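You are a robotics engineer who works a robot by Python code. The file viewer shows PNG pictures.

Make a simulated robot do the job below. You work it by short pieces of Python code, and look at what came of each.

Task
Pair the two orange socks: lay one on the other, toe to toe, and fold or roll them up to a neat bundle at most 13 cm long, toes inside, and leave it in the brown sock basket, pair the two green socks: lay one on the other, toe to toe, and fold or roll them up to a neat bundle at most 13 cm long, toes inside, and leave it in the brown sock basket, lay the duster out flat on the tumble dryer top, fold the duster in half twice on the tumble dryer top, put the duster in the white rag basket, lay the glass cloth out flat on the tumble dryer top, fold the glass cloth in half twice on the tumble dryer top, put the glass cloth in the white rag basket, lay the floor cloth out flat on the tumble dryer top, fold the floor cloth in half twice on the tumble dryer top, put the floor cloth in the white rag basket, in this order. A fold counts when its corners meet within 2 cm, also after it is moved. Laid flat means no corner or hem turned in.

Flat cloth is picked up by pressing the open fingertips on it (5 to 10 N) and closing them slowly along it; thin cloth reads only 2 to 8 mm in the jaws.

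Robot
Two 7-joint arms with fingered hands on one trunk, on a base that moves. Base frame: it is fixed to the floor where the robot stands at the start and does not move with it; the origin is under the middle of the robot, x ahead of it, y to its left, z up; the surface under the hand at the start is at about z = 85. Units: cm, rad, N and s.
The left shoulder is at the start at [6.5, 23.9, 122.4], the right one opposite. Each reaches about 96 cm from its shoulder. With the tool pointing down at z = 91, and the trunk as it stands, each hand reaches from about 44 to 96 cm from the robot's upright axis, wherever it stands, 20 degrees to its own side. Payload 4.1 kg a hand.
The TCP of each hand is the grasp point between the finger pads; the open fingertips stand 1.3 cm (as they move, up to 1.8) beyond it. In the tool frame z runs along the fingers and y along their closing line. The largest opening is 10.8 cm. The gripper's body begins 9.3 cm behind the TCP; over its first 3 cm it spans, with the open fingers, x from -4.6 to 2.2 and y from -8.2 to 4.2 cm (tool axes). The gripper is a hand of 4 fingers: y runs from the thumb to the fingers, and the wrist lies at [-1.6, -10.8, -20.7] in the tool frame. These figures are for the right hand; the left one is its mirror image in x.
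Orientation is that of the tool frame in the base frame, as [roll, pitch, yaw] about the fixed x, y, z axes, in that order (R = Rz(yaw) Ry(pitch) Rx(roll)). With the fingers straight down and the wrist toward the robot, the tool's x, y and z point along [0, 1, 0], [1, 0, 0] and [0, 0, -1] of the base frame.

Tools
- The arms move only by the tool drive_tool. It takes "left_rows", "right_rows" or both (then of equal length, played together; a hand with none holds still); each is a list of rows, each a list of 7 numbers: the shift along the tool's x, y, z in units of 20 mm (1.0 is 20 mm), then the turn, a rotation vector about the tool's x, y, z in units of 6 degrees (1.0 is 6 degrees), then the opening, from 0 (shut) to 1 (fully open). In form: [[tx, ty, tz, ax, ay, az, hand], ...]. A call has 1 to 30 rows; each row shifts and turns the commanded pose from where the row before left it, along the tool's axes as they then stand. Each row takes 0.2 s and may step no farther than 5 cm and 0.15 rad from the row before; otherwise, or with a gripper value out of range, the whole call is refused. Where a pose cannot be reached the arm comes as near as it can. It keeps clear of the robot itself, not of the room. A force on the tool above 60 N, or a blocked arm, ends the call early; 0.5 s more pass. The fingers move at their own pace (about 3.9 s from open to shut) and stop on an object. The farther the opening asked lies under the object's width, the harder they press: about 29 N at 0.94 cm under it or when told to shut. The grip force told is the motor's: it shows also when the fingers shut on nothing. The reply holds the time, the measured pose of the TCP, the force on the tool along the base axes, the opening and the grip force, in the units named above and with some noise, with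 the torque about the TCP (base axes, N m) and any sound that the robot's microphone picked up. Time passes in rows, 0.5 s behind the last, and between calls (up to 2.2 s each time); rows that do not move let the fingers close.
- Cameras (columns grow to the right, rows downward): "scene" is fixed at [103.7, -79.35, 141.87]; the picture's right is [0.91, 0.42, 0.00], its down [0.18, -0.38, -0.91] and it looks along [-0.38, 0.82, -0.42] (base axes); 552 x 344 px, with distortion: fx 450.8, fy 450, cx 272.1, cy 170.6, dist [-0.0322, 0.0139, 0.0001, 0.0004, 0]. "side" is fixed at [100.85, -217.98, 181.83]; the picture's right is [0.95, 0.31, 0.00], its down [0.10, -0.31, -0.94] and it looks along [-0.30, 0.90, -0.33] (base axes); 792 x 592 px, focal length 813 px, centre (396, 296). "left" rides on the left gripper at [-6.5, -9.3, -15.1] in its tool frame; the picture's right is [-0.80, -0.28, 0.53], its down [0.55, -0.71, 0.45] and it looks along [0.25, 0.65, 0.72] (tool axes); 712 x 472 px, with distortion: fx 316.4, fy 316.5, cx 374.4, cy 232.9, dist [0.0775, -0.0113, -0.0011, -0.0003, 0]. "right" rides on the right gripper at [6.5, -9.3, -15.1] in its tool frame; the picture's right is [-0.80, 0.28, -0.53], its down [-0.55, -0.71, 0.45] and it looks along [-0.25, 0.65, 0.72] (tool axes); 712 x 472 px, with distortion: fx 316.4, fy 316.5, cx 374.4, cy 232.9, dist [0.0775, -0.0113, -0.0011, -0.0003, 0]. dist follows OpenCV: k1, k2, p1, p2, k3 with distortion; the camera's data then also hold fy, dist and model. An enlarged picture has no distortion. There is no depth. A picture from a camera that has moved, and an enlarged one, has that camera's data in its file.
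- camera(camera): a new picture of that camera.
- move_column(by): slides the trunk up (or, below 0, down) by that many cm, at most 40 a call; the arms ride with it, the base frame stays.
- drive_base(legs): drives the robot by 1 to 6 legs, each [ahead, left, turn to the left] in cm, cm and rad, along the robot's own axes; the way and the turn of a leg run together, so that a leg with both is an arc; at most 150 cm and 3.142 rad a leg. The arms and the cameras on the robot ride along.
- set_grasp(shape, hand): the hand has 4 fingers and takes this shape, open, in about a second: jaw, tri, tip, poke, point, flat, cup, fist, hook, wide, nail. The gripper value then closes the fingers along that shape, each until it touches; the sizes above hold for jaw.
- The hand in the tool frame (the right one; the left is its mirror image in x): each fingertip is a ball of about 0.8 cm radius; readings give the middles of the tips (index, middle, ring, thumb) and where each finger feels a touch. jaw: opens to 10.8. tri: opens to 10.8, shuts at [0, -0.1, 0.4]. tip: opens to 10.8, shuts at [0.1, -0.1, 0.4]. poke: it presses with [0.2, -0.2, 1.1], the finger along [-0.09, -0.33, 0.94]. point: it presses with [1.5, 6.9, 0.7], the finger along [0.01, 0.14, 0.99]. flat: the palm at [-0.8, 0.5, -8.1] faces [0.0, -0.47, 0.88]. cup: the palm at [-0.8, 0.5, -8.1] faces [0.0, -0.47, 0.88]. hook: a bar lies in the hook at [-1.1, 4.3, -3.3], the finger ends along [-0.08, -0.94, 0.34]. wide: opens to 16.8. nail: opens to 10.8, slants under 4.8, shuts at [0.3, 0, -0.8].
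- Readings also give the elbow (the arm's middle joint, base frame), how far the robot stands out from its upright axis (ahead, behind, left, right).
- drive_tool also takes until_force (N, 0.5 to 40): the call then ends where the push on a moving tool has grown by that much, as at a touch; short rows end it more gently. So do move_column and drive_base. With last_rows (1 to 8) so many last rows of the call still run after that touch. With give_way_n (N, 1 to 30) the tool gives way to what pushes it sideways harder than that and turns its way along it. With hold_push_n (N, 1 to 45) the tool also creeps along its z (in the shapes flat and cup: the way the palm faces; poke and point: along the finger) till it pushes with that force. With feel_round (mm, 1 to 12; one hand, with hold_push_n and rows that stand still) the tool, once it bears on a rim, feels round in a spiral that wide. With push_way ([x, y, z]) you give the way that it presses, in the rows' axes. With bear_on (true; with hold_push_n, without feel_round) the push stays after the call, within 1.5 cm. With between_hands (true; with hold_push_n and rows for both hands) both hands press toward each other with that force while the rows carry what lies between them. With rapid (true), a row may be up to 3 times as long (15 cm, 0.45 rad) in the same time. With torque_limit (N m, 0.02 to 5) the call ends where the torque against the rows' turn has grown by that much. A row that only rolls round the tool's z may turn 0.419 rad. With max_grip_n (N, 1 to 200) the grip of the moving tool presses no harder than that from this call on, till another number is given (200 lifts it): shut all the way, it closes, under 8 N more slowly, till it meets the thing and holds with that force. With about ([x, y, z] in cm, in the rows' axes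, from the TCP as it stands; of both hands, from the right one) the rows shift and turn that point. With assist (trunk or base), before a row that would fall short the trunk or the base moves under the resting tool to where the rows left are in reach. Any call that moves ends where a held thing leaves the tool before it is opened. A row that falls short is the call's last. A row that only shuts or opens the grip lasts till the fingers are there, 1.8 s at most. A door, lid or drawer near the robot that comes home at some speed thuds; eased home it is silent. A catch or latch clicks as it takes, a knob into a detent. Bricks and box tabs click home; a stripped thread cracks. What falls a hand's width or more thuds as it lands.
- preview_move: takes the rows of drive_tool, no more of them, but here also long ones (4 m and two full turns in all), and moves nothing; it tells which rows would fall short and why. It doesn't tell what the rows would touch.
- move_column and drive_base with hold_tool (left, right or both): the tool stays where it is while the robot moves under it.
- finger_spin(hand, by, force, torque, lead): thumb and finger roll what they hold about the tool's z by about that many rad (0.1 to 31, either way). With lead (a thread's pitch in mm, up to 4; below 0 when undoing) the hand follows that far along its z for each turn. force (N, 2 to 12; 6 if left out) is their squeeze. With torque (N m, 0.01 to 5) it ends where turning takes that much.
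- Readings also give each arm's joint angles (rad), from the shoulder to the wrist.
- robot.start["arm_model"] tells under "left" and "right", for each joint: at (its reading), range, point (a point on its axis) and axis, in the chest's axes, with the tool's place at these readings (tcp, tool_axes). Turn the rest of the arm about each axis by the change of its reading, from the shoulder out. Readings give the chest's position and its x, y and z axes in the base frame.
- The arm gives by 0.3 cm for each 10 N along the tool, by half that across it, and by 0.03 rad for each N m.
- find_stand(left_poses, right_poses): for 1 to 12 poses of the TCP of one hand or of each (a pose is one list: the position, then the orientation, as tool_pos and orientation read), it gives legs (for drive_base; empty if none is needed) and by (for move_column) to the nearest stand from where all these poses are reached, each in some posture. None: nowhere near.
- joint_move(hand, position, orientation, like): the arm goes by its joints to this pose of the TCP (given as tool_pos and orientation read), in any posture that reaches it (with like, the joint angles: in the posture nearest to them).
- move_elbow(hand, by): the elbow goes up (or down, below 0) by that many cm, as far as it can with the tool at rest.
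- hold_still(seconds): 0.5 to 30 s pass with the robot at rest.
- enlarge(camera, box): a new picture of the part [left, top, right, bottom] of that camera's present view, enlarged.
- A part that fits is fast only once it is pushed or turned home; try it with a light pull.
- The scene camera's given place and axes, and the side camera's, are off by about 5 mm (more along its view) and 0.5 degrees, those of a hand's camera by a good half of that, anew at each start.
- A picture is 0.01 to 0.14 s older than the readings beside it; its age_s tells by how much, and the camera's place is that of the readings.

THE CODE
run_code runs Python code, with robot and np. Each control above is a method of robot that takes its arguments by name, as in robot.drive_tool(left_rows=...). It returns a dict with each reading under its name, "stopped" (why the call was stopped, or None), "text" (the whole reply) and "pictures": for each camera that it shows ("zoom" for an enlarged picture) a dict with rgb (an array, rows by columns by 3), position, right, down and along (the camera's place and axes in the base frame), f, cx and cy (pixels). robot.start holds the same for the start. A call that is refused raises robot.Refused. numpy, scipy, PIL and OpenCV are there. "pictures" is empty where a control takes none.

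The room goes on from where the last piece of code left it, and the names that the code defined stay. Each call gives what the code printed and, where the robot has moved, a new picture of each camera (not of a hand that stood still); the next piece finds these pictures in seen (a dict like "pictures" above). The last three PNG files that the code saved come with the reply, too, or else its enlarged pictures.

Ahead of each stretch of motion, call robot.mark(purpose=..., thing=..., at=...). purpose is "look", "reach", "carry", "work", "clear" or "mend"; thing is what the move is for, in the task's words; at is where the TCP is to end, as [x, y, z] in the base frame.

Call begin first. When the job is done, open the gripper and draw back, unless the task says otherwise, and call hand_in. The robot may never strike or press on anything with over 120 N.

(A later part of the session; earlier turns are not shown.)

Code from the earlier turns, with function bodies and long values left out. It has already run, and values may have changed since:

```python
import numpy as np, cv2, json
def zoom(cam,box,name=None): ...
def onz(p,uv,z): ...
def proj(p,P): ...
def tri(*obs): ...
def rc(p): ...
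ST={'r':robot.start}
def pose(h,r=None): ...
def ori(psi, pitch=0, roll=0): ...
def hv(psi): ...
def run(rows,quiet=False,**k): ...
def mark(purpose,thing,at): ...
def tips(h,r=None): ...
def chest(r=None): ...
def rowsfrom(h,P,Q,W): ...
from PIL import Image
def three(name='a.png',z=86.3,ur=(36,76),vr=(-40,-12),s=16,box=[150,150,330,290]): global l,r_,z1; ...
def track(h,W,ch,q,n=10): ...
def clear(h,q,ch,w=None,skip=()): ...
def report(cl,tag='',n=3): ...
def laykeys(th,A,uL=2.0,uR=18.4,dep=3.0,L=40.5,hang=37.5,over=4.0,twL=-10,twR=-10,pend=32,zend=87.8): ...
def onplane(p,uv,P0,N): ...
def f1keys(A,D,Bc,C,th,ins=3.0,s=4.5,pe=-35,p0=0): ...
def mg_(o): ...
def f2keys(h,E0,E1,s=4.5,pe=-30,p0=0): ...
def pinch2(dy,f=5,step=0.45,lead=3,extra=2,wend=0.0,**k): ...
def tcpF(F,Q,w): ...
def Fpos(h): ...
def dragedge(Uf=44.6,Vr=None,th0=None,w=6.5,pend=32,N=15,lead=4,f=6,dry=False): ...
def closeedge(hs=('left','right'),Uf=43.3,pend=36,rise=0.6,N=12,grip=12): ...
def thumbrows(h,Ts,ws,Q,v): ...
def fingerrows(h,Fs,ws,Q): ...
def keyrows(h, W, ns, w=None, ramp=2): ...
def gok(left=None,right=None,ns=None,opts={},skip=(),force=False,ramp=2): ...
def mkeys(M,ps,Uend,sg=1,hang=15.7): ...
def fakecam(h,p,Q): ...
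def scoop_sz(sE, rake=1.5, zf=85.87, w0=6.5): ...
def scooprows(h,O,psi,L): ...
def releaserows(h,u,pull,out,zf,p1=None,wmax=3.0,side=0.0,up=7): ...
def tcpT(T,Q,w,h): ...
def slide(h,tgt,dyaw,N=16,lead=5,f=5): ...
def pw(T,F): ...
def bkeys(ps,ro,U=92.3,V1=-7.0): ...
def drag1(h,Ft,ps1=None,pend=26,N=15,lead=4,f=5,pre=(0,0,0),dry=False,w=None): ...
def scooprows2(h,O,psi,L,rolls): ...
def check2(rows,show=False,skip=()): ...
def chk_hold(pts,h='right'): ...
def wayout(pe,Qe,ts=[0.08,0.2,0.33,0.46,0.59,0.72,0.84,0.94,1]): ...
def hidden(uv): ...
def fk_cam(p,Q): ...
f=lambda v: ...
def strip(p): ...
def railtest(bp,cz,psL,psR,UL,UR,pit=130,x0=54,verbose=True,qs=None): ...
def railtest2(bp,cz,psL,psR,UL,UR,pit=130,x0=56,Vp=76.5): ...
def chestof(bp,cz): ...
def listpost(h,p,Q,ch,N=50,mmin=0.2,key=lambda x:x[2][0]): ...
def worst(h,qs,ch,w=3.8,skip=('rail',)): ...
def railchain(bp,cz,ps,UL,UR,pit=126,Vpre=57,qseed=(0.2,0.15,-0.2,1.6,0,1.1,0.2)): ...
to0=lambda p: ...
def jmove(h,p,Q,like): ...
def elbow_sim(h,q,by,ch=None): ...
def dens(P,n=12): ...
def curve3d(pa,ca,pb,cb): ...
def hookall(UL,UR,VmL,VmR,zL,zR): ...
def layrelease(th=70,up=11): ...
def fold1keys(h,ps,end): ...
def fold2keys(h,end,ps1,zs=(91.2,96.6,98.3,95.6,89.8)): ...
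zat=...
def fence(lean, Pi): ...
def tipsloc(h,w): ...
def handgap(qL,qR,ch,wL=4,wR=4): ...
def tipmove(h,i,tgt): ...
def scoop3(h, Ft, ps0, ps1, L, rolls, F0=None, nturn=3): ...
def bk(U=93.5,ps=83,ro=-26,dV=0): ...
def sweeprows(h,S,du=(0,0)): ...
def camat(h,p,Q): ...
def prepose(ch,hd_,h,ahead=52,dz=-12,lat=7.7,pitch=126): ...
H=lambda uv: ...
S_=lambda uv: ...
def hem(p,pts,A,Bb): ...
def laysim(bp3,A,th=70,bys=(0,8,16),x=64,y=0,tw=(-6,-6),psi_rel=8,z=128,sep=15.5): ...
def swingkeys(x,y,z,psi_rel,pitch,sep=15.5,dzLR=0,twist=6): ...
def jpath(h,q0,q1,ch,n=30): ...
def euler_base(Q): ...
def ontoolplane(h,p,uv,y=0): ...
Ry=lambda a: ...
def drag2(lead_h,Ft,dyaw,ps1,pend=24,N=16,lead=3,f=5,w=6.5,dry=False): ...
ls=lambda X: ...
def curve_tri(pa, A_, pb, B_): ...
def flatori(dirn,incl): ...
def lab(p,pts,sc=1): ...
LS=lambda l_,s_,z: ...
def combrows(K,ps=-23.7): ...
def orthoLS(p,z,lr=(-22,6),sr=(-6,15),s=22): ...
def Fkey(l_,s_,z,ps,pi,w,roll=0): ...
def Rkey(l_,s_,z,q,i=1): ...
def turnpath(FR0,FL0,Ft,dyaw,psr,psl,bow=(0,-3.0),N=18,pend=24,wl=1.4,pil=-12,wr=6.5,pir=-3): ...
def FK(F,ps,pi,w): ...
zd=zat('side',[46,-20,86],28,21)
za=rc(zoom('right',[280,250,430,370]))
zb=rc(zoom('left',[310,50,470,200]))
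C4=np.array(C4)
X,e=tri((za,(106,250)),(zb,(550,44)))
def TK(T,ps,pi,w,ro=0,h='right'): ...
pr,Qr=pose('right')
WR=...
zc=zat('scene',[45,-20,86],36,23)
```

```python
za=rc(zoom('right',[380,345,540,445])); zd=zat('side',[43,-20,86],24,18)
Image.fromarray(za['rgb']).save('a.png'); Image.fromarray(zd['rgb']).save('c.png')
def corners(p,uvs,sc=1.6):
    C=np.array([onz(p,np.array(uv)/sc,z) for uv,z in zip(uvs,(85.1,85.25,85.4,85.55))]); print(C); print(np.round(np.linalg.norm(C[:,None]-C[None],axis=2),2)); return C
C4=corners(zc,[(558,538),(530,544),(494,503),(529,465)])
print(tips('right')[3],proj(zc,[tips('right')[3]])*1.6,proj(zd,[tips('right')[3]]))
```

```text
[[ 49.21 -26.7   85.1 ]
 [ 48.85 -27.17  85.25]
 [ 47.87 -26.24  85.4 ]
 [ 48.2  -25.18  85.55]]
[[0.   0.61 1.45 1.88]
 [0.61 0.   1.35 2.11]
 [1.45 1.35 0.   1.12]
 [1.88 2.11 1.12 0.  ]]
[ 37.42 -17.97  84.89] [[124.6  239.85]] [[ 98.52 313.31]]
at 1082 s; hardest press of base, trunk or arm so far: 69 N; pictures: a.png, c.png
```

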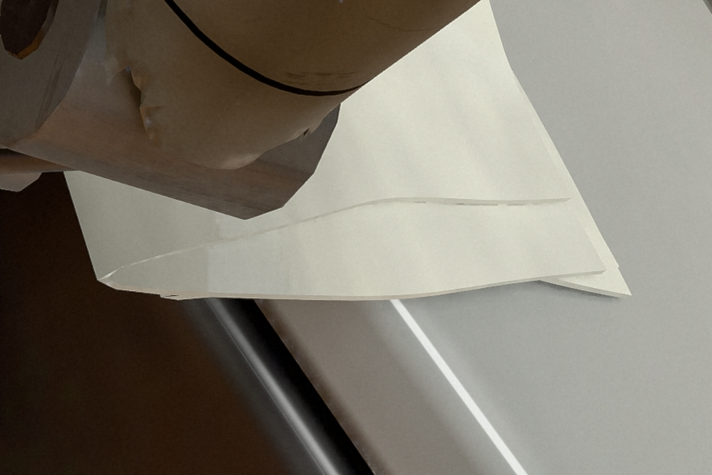

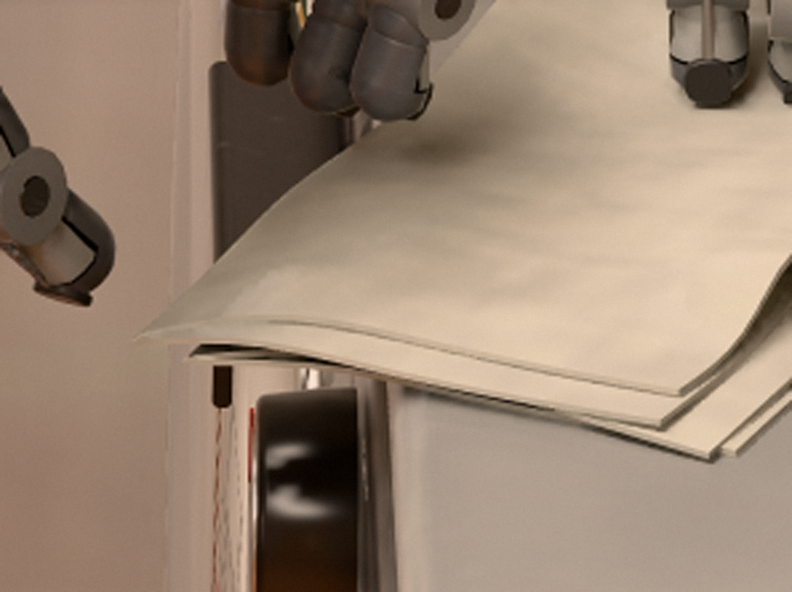

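```python
S=lambda u,v:(u/1.6,v/1.6)
for n,a,b in [('top crease',(98,280),S(100,352)),('low crease',(162,296),S(135,376)),('L4',(569,199),S(529,465)),('L3',(604,272),S(494,503)),('L2',(632,295),S(530,544))]:
    print(n,*tri((za,a),(zc,b)))
for n,a,z in [('L4',(569,199),85.6),('L3',(604,272),85.4),('L2',(632,295),85.25),('L1',(619,267),85.1)]: print(n,onz(za,a,z))
print(onz(za,(65,172),85.3),onz(zc,S(300,215),85.4),onz(zc,S(200,285),85.2))
```

```text
top crease [ 38.38 -21.31  84.7 ] [0.21, 0.21]
low crease [ 39.31 -21.89  84.61] [0.2, 0.2]
L4 [ 48.17 -24.82  85.49] [0.17, 0.17]
L3 [ 47.84 -25.84  85.32] [0.19, 0.19]
L2 [ 48.74 -26.52  85.01] [0.21, 0.21]
L4 [ 48.25 -24.71  85.6 ]
L3 [ 48.   -25.74  85.4 ]
L2 [ 48.6  -26.32  85.25]
L1 [ 49.21 -26.05  85.1 ]
[ 38.44 -20.06  85.3 ] [ 40.86 -17.29  85.4 ] [ 39.72 -19.77  85.2 ]
at 1082 s; hardest press of base, trunk or arm so far: 69 N; pictures: none, as the robot has not moved
```

```python
pr,Qr=pose('right'); n_=hv(-30); l_=hv(-120)
P=[pr+n_*d+l_*e+[0,0,0.1] for d,e in ((0.4,0.0),(1.05,0.1),(1.6,0.2),(2.0,0.27),(2.4,0.34),(2.75,0.4),(3.05,0.45),(3.2,0.5))]
rows=rowsfrom('right',P,Qr,[4.5]*len(P)); ok=check2(rows)
mark('mend','floor cloth',P[-1])
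if ok: r=run(rows)
print(tips('right'))
zc=zat('scene',[45,-20,86],36,23); Image.fromarray(cv2.resize(zc['rgb'],None,fx=1.6,fy=1.6,interpolation=cv2.INTER_CUBIC)).save('b.png')
zd=zat('side',[43,-20,86],24,18); Image.fromarray(zd['rgb']).save('c.png')
```

```text
chk right n 8 margin 0.41(j4) err 0.00 elb [  4. -54.  99.] q [ 0.09  0.51 -1.06  2.09 -0.03 -0.66  0.39]
  clear right machines 7.2, panel 9.0, doors 12.4
  hands apart 3.4 (row 7)
right p [ 41.82 -17.96  86.52] psi 41.2 z [ 0.3   0.26 -0.92] w 4.56 gf 0.1 F [-0.03 -0.1  -2.8 ] elb [  4. -54.  99.] q [ 0.09  0.51 -1.05  2.09 -0.02 -0.66  0.39]
[[ 43.56 -15.45  87.3 ]
 [ 44.66 -16.89  87.36]
 [ 45.8  -18.15  87.77]
 [ 39.96 -20.01  84.98]]
at 1084 s; hardest press of base, trunk or arm so far: 69 N; pictures: scene, right, side, b.png, c.png
```

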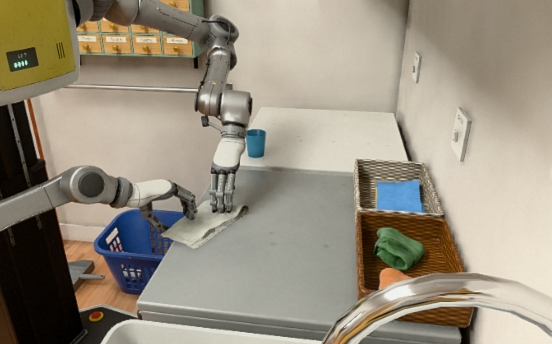

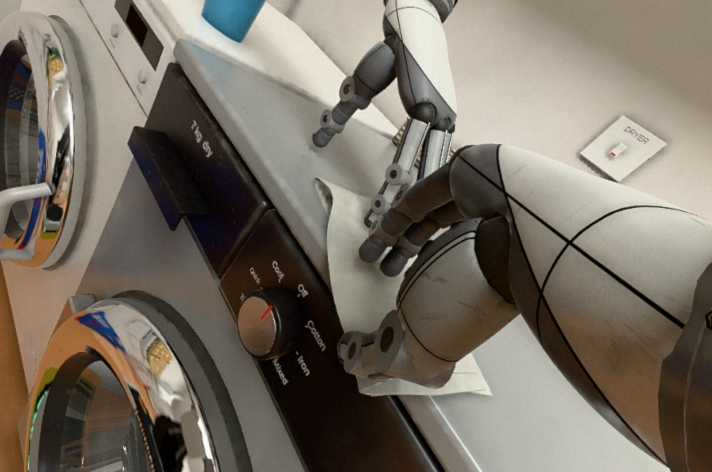

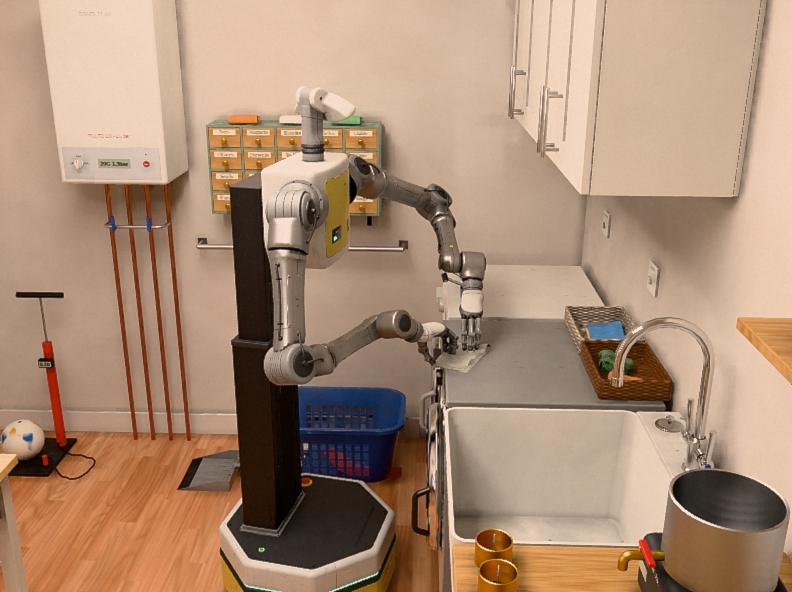

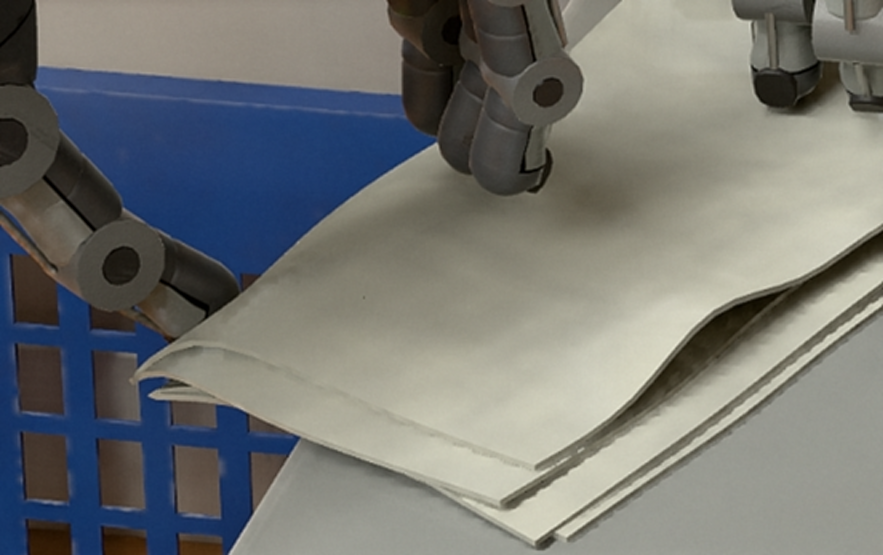

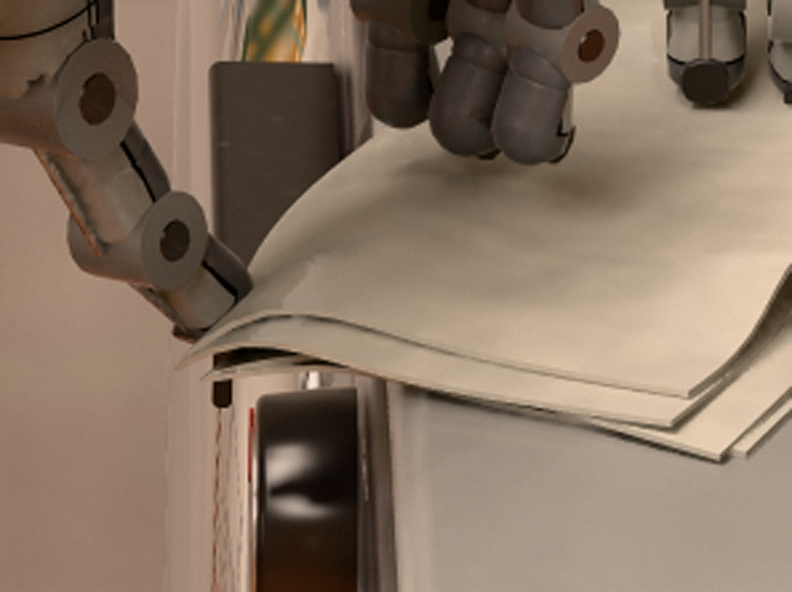

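```python
X,e=tri((zc,S(121,265)),(zd,(175,240))); T_,e2=tri((zc,S(200,295)),(zd,(213,290))); pr,Qr=pose('right')
print(X,e,T_,e2,tips('right')[3]); 
X2,e=tri((zc,S(8,132)),(zd,(95,97))); print(X2,e)
off=tips('right')[3]-T_
for Y in (X,X2): print(Qr.T@(Y+off-pr))
print(ST['r']['right_fingertips'])
ch=chest(); qr=np.array(ST['r']['right_joint angles'])
for ps in (45,52,60):
  for pi,ro in ((45,0),(52,0),(45,-12),(52,-12)):
    W=[TK((38.0,-19.7,83.2),ps,pi,4.5,ro)[:2],TK((44,-22.3,87.5),ps,pi,4.5,ro)[:2]]
    o=track('right',W,ch,qr); print(ps,pi,ro,np.round(mg_(o),2),o[9][0],end=' '); report([clear('right',a[0],ch,w=4.5) for a in o],'right')
```

```text
[ 39.04 -21.93  87.55] [0.56, 0.56] [ 39.74 -20.17  85.82] [0.55, 0.55] [ 39.96 -20.01  84.98]
[ 37.52 -22.69  90.69] [0.48, 0.48]
[-1.18 -4.02 -1.92]
[-0.75 -4.29 -5.45]
[[0.74, 3.03, 0.45], [-1.07, 2.94, 0.35], [-2.76, 3.13, -0.02], [-0.32, -3.14, 0.33]]
45 45 0 [0.   0.44 4.  ] [-0.11  0.51 -0.97  1.9  -0.08  0.01  0.28]   clear right machines 6.2, panel 6.4, sink 9.6
45 52 0 [0.   0.44 4.  ] [-0.14  0.49 -0.94  1.83 -0.07  0.21  0.24]   clear right machines 6.0, panel 6.0, sink 8.5
45 45 -12 [0.   0.44 4.  ] [-0.28  0.34 -0.85  1.88 -0.34  0.    0.21]   clear right machines 7.1, panel 7.1, doors 10.3
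45 52 -12 [0.   0.44 4.  ] [-0.31  0.31 -0.81  1.81 -0.3   0.2   0.16]   clear right panel 6.9, machines 6.9, doors 10.4
52 45 0 [0.   0.44 4.  ] [ 0.02  0.61 -1.07  1.9   0.03  0.07  0.27]   clear right machines 5.8, panel 6.1, sink 7.6
52 52 0 [0.   0.44 4.  ] [-0.02  0.59 -1.05  1.82  0.02  0.26  0.24]   clear right machines 5.6, panel 5.6, sink 6.1
52 45 -12 [0.   0.44 4.  ] [-0.17  0.46 -0.93  1.89 -0.22  0.03  0.21]   clear right machines 6.8, panel 6.9, doors 10.3
52 52 -12 [0.   0.44 4.  ] [-0.21  0.43 -0.89  1.82 -0.2   0.22  0.17]   clear right panel 6.5, machines 6.5, sink 10.1
60 45 0 [0.   0.44 4.  ] [ 0.18  0.69 -1.21  1.88  0.14  0.15  0.26]   clear right machines 5.4, sink 5.5, panel 5.8
60 52 0 [0.   0.44 4.  ] [ 0.14  0.67 -1.19  1.8   0.12  0.34  0.25]   clear right sink 3.7, machines 5.0, panel 5.2
60 45 -12 [0.   0.44 4.  ] [-0.04  0.57 -1.04  1.89 -0.1   0.08  0.2 ]   clear right machines 6.5, panel 6.6, sink 8.8
60 52 -12 [0.   0.44 4.  ] [-0.07  0.55 -1.    1.81 -0.09  0.26  0.18]   clear right machines 6.1, panel 6.1, sink 7.4
at 1084 s; hardest press of base, trunk or arm so far: 69 N; pictures: none, as the robot has not moved
```

```python
WR=[TK((38.3,-19.0,84.8),43,28,4.5,-1),TK((37.4,-19.2,83.3),48,39,4.5,-4),TK((38.9,-20.4,82.9),52,50,4.5,-8)]
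mark('mend','floor cloth',WR[-1][0])
r=gok(right=WR,ns=[3,2,3])
print(tips('right'))
zc=zat('scene',[43,-21,85],30,19); Image.fromarray(cv2.resize(zc['rgb'],None,fx=1.6,fy=1.6,interpolation=cv2.INTER_CUBIC)).save('b.png')
zd=zat('side',[43,-20,85],22,16); Image.fromarray(zd['rgb']).save('c.png')
za=rc(zoom('right',[290,250,530,410])); Image.fromarray(za['rgb']).save('a.png')
```

```text
chk right n 10 margin 0.43(j4) err 0.00 elb [ -4. -53.  99.] q [-0.12  0.5  -0.94  1.83 -0.13  0.19  0.22]
  clear right panel 5.9, machines 6.4, doors 10.2
  hands apart 3.4 (row 0)
  step 0.9 cm 5.9 deg
right p [ 39.63 -18.78  85.44] psi 51.7 z [ 0.58  0.51 -0.63] w 4.56 gf 0.1 F [-0.15  0.56 -3.2 ] elb [ -4. -52.  99.] q [-0.13  0.5  -0.94  1.83 -0.12  0.19  0.21]
[[ 40.57 -16.51  87.42]
 [ 41.76 -17.87  87.57]
 [ 42.83 -19.14  88.1 ]
 [ 38.8  -20.41  82.85]]
at 1086 s; hardest press of base, trunk or arm so far: 69 N; pictures: scene, right, side, b.png, c.png, a.png
```

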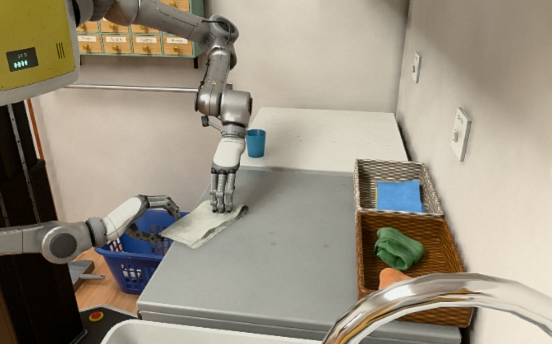

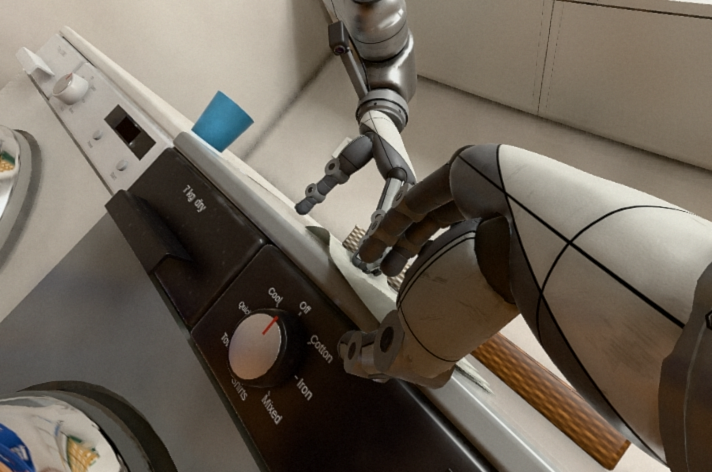

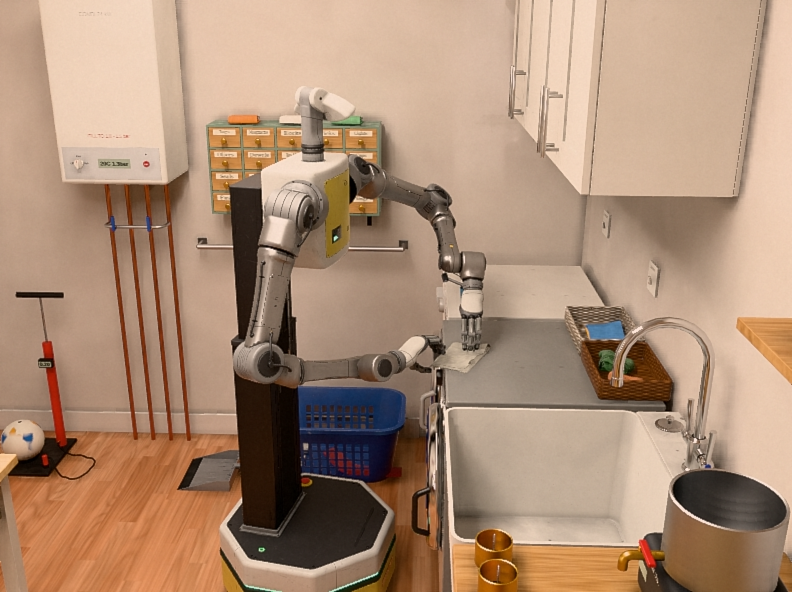

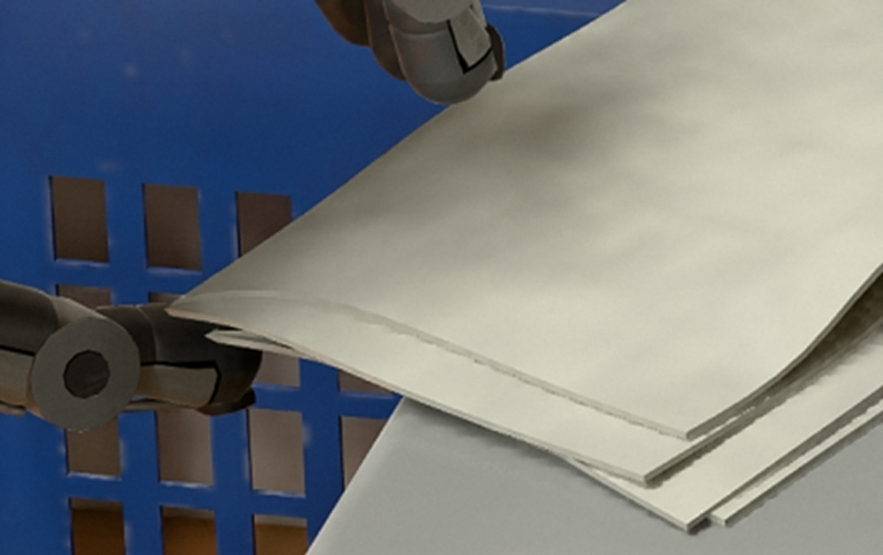

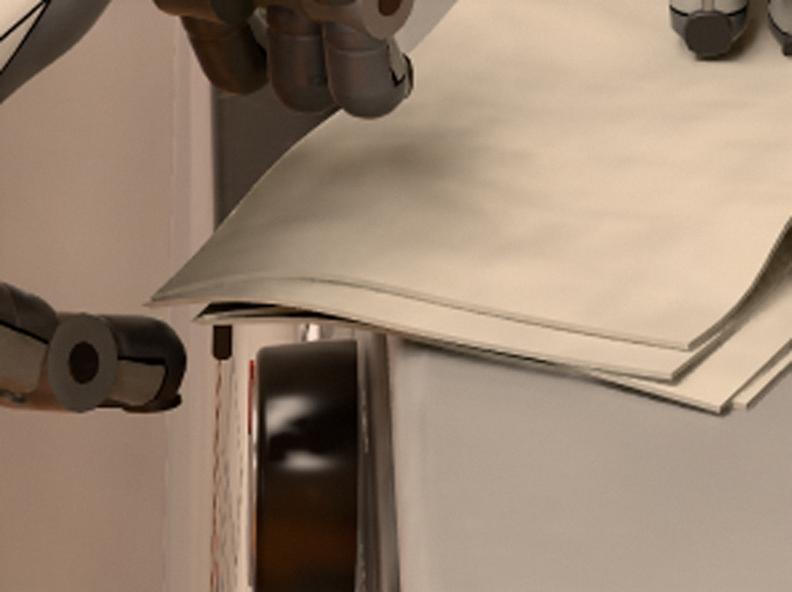

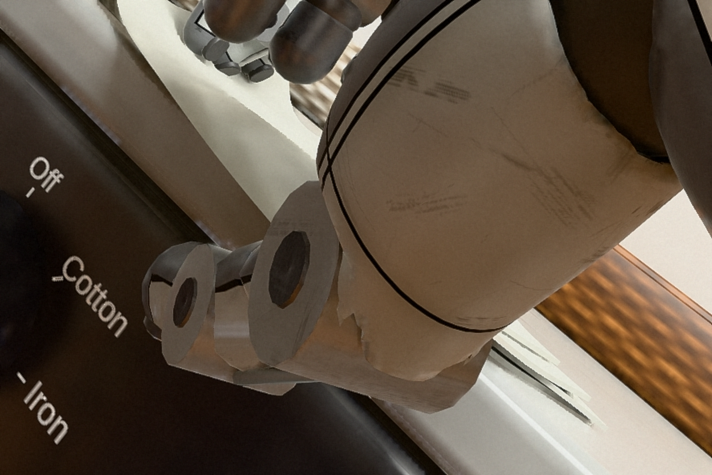

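```python
T_,e=tri((zc,S(214,362)),(zd,(145,362))); off=tips('right')[3]-T_; print(T_,e,off)
pts={}
for n,a,b in [('top',S(165,310),(145,303)),('low',S(205,336),(194,320)),('L4',S(688,436),(689,347)),('L3',S(647,482),(672,377)),('L2',S(691,528),(721,410)),('L1',S(725,522),(745,406))]:
    X,e=tri((zc,a),(zd,b)); pts[n]=X+off; print(n,X+off,e)
for n in ('top','low'): d=pts[n]-tips('right')[3]; print(n,'lat',d@hv(-30),'along',d@hv(60),'z',d[2])
```

```text
[ 38.59 -20.78  83.61] [0.64, 0.64] [ 0.21  0.37 -0.76]
top [ 38.76 -21.78  84.67] [0.59, 0.59]
low [ 39.64 -22.34  84.62] [0.58, 0.58]
L4 [ 48.44 -25.04  85.5 ] [0.58, 0.58]
L3 [ 48.12 -26.09  85.37] [0.6, 0.6]
L2 [ 48.98 -26.69  85.04] [0.59, 0.59]
L1 [ 49.41 -26.42  85.  ] [0.59, 0.59]
top lat 0.6483814310235824 along -1.2072979826822268 z 1.8201779516378167
low lat 1.6913989040352133 along -1.2482754312862054 z 1.7702037643553297
at 1086 s; hardest press of base, trunk or arm so far: 69 N; pictures: none, as the robot has not moved
```

```python
pr,Qr=pose('right'); n_=hv(-30); a_=hv(60)
K=[(0.4,0,0.1),(0.8,0.05,0.4),(0.92,0.1,0.9),(0.92,0.1,1.5),(0.92,0.15,2.1),(0.98,0.2,2.7),(1.08,0.3,3.2),(1.15,0.35,3.45)]
P=[pr+n_*d+a_*e+[0,0,z] for d,e,z in K]
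rows=rowsfrom('right',P,Qr,[4.5]*len(P)); ok=check2(rows)
mark('mend','floor cloth',P[-1])
if ok: r=run(rows)
print(tips('right'))
def look2(X=(43,-21,86),a=30):
    global zc,zd
    zc=zat('scene',list(X),a,int(a*0.63)); Image.fromarray(cv2.resize(zc['rgb'],None,fx=1.6,fy=1.6,interpolation=cv2.INTER_CUBIC)).save('b.png')
    zd=zat('side',list(X),int(a*0.75),int(a*0.55)); Image.fromarray(zd['rgb']).save('c.png')
look2()
```

```text
chk right n 8 margin 0.59(j4) err 0.00 elb [ -3. -54.  99.] q [-0.1   0.53 -0.93  1.93 -0.12  0.1   0.26]
  clear right panel 5.9, machines 6.2, doors 10.3
  hands apart 7.0 (row 7)
right p [ 40.86 -18.99  88.88] psi 51.7 z [ 0.58  0.51 -0.63] w 4.56 gf 0.0 F [ 0.17 -0.88 -4.2 ] elb [ -3. -54.  99.] q [-0.1   0.53 -0.94  1.93 -0.12  0.1   0.26]
[[ 41.8  -16.72  90.86]
 [ 42.99 -18.08  91.01]
 [ 44.05 -19.35  91.54]
 [ 40.03 -20.62  86.29]]
at 1088 s; hardest press of base, trunk or arm so far: 69 N; pictures: scene, right, side, b.png, c.png
```

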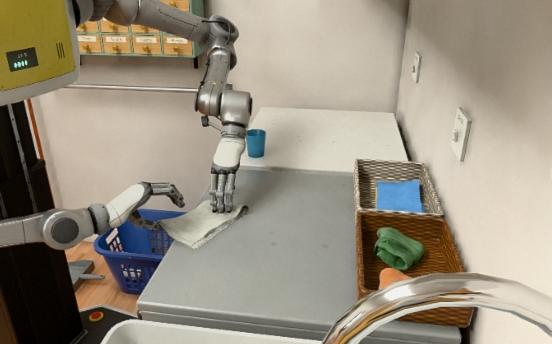

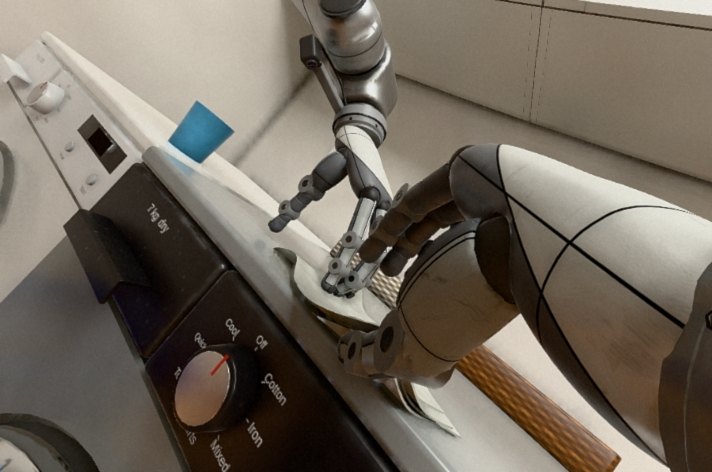

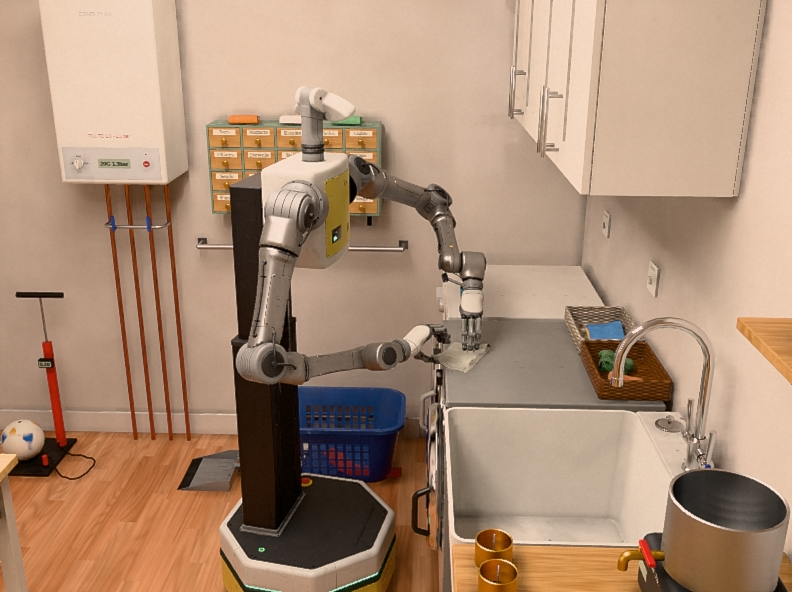

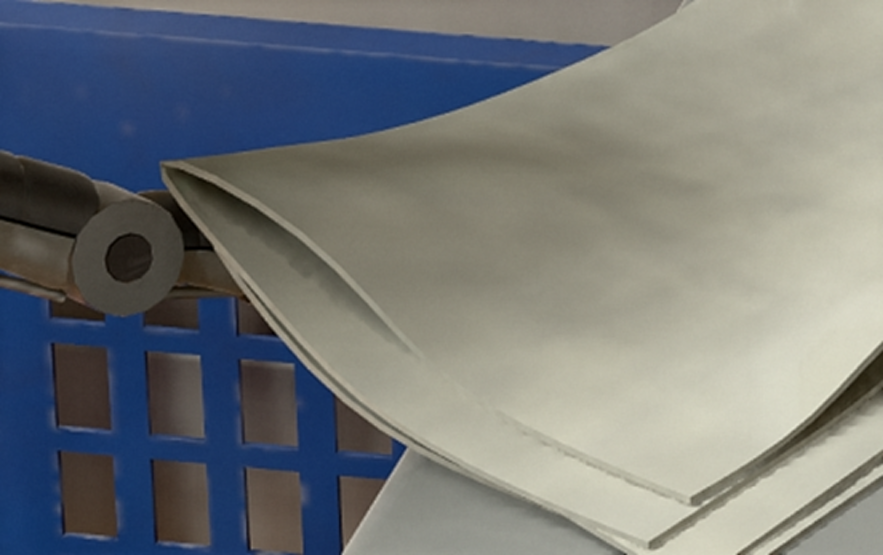

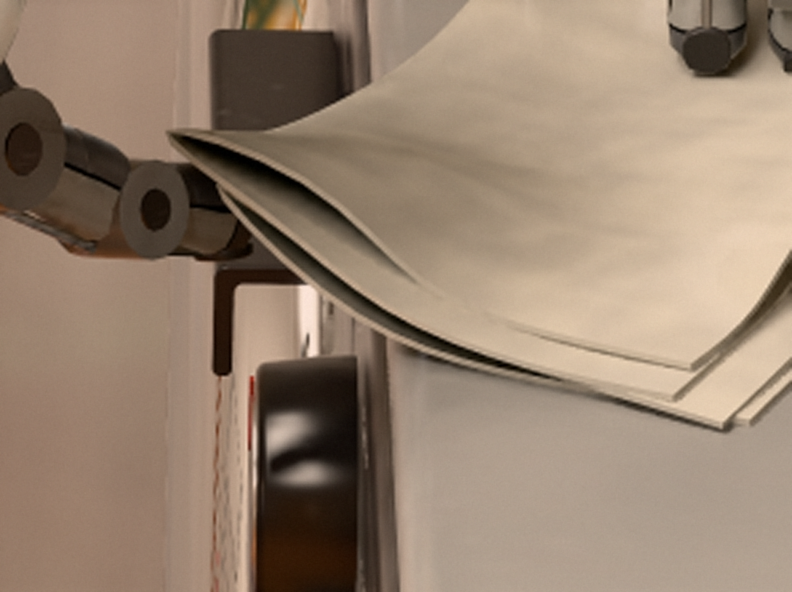

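```python
pr,Qr=pose('right')
P=[pr+n_*d+[0,0,z] for d,z in ((-0.2,0.1),(-0.42,0.2),(-0.58,0.3),(-0.6,0.35))]
rows=rowsfrom('right',P,Qr,[4.5]*len(P))
mark('mend','floor cloth',P[-1]); r=run(rows); print(tips('right')); look2()
```

```text
right p [ 40.35 -18.69  89.22] psi 51.7 z [ 0.58  0.51 -0.63] w 4.56 gf 0.0 F [ 1.39 -2.46 -3.3 ] elb [ -3. -53.  99.] q [-0.11  0.53 -0.94  1.94 -0.13  0.09  0.26]
[[ 41.29 -16.42  91.2 ]
 [ 42.48 -17.78  91.35]
 [ 43.55 -19.05  91.88]
 [ 39.52 -20.32  86.63]]
at 1089 s; hardest press of base, trunk or arm so far: 69 N; pictures: scene, right, side, b.png, c.png
```

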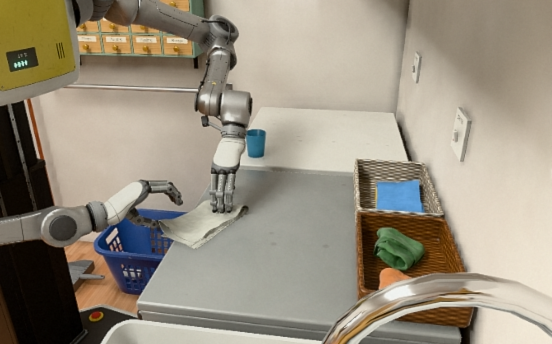

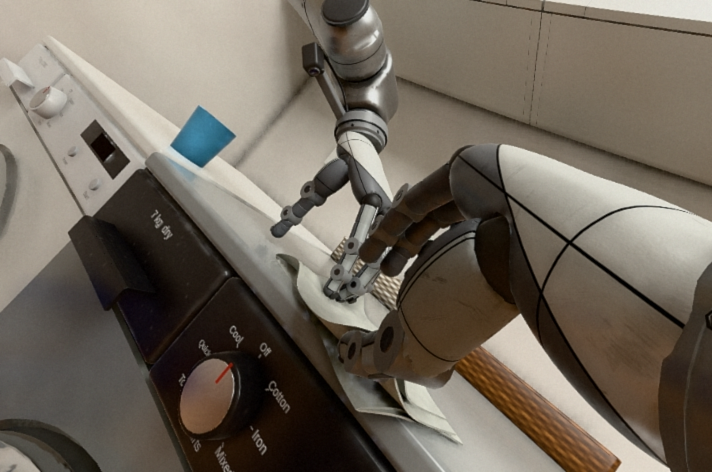

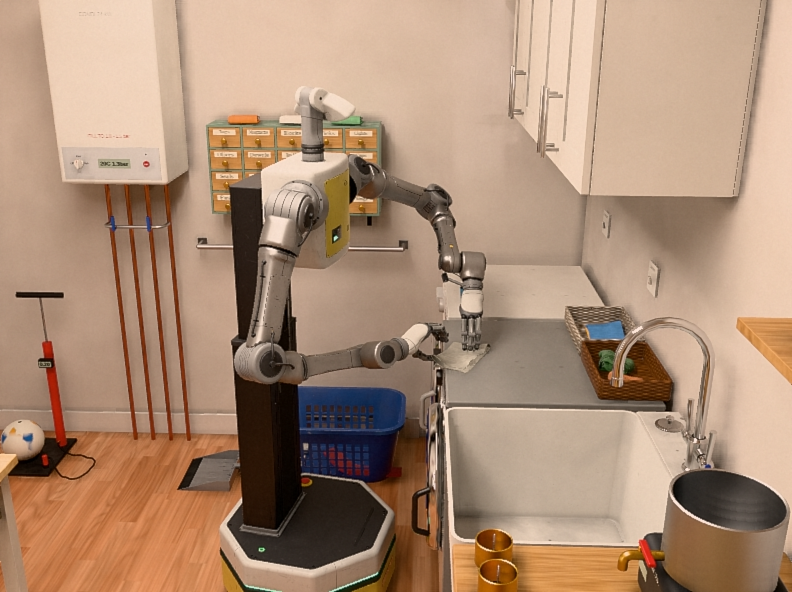

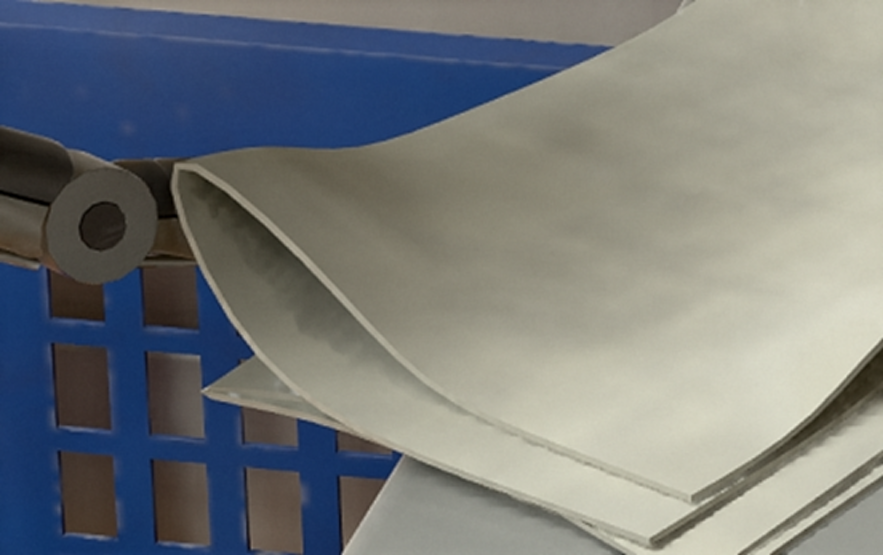

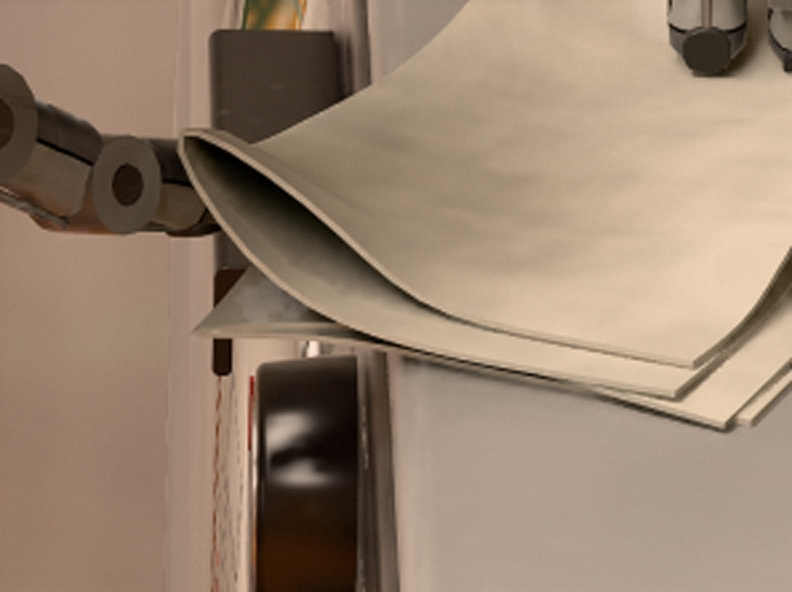

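```python
pr,Qr=pose('right'); T0=tips('right')[3].copy()
K=[(0.2,0.1,86.35),(0.55,0.2,85.98),(1.05,0.3,85.72),(1.65,0.3,85.6),(2.3,0.3,85.7),(2.8,0.3,85.9),(2.95,0.3,86.0)]
P=[pr+n_*d+a_*e+[0,0,z-T0[2]] for d,e,z in K]
rows=rowsfrom('right',P,Qr,[4.5]*len(P)); ok=check2(rows)
mark('mend','floor cloth',P[-1])
if ok: r=run(rows)
print(tips('right')); look2()
```

```text
chk right n 7 margin 0.58(j4) err 0.00 elb [ -1. -54.  99.] q [-0.04  0.53 -0.93  1.88 -0.09  0.11  0.28]
  clear right machines 6.6, panel 7.7, sink 10.5
  hands apart 6.0 (row 6)
right p [ 43.08 -19.95  88.64] psi 51.7 z [ 0.58  0.51 -0.63] w 4.56 gf 0.1 F [-1.27 -0.47 -3.8 ] elb [ -1. -54.  99.] q [-0.04  0.54 -0.93  1.88 -0.09  0.12  0.28]
[[ 44.02 -17.68  90.62]
 [ 45.21 -19.04  90.77]
 [ 46.28 -20.31  91.3 ]
 [ 42.25 -21.58  86.05]]
at 1091 s; hardest press of base, trunk or arm so far: 69 N; pictures: scene, right, side, b.png, c.png
```

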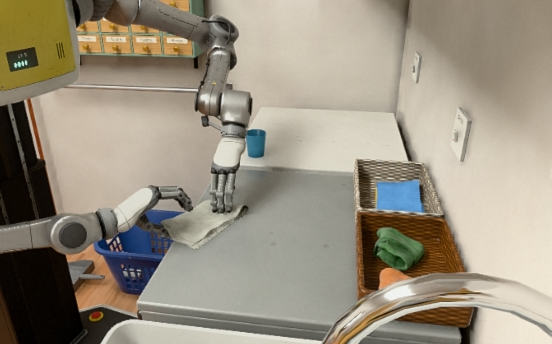

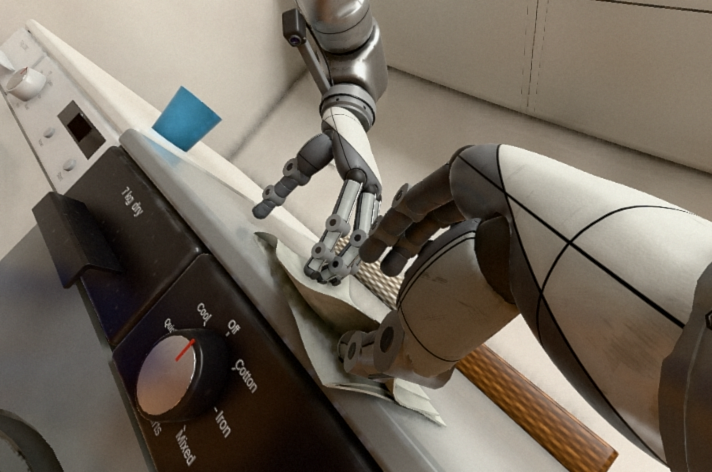

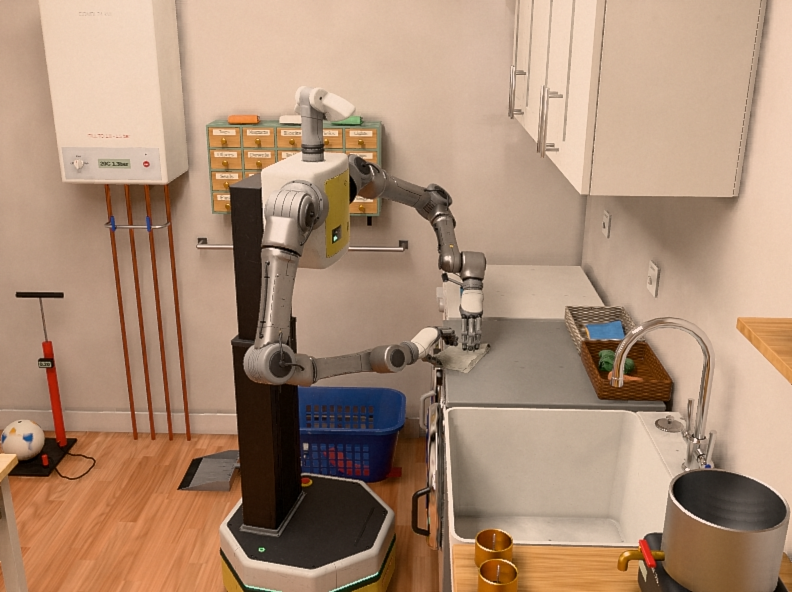

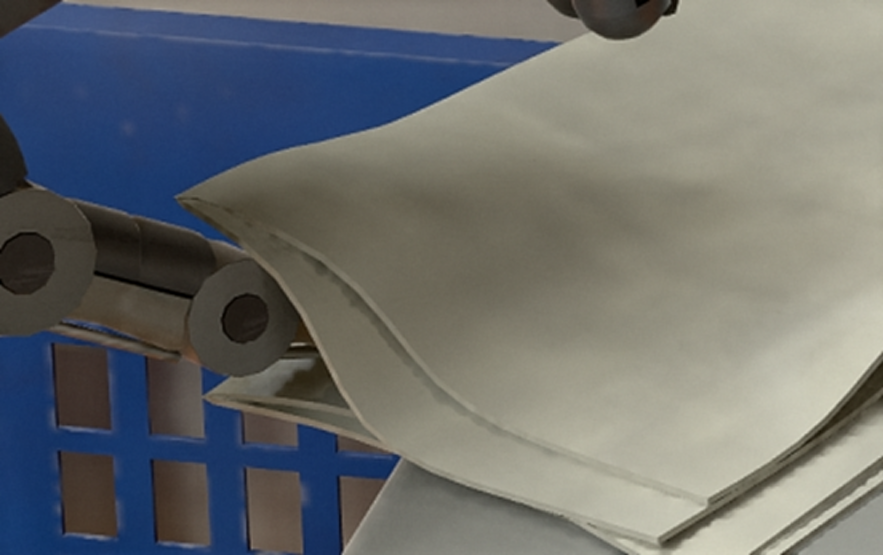

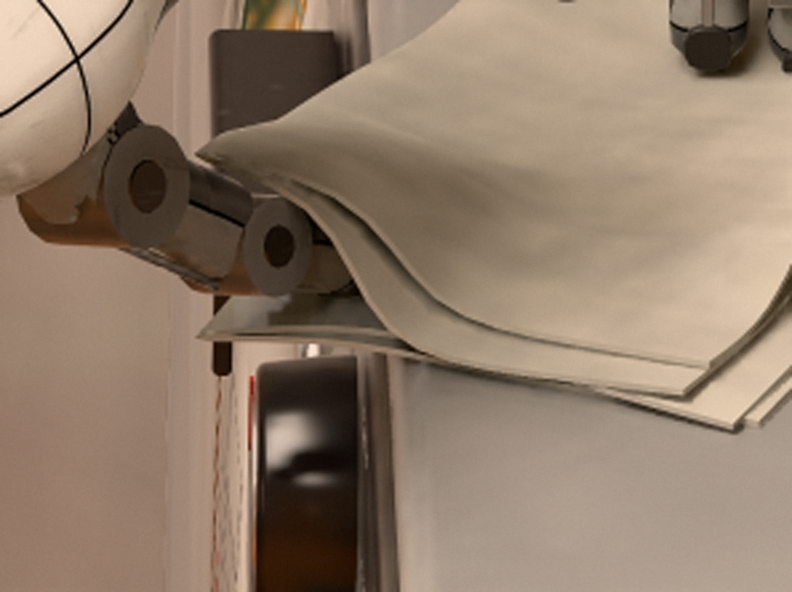

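```python
pr,Qr=pose('right'); T0=tips('right')[3].copy(); n_=hv(-28); a_=hv(62)
K=[(0.3,0.05,86.2),(0.9,0.15,86.4),(1.6,0.25,86.5),(2.3,0.35,86.55),(3.0,0.4,86.6),(3.6,0.45,86.75),(3.95,0.55,87.1),(4.0,0.65,87.45)]
P=[pr+n_*d+a_*e+[0,0,z-T0[2]] for d,e,z in K]
rows=rowsfrom('right',P,Qr,[4.5]*len(P)); ok=check2(rows)
mark('mend','floor cloth',P[-1])
if ok: r=run(rows)
print(tips('right')); look2((45,-22,86),30)
```

```text
chk right n 8 margin 0.63(j4) err 0.00 elb [  3. -56. 100.] q [ 0.05  0.55 -0.92  1.86 -0.05  0.1   0.33]
  clear right machines 6.1, panel 7.3, sink 7.5
  hands apart 5.1 (row 7)
right p [ 46.93 -21.24  90.02] psi 51.6 z [ 0.58  0.51 -0.63] w 4.56 gf 0.1 F [-0.41 -0.72 -4.1 ] elb [  3. -56. 100.] q [ 0.05  0.55 -0.92  1.86 -0.05  0.1   0.33]
[[ 47.87 -18.98  92.  ]
 [ 49.06 -20.34  92.15]
 [ 50.12 -21.61  92.68]
 [ 46.1  -22.87  87.43]]
at 1093 s; hardest press of base, trunk or arm so far: 69 N; pictures: scene, right, side, b.png, c.png
```

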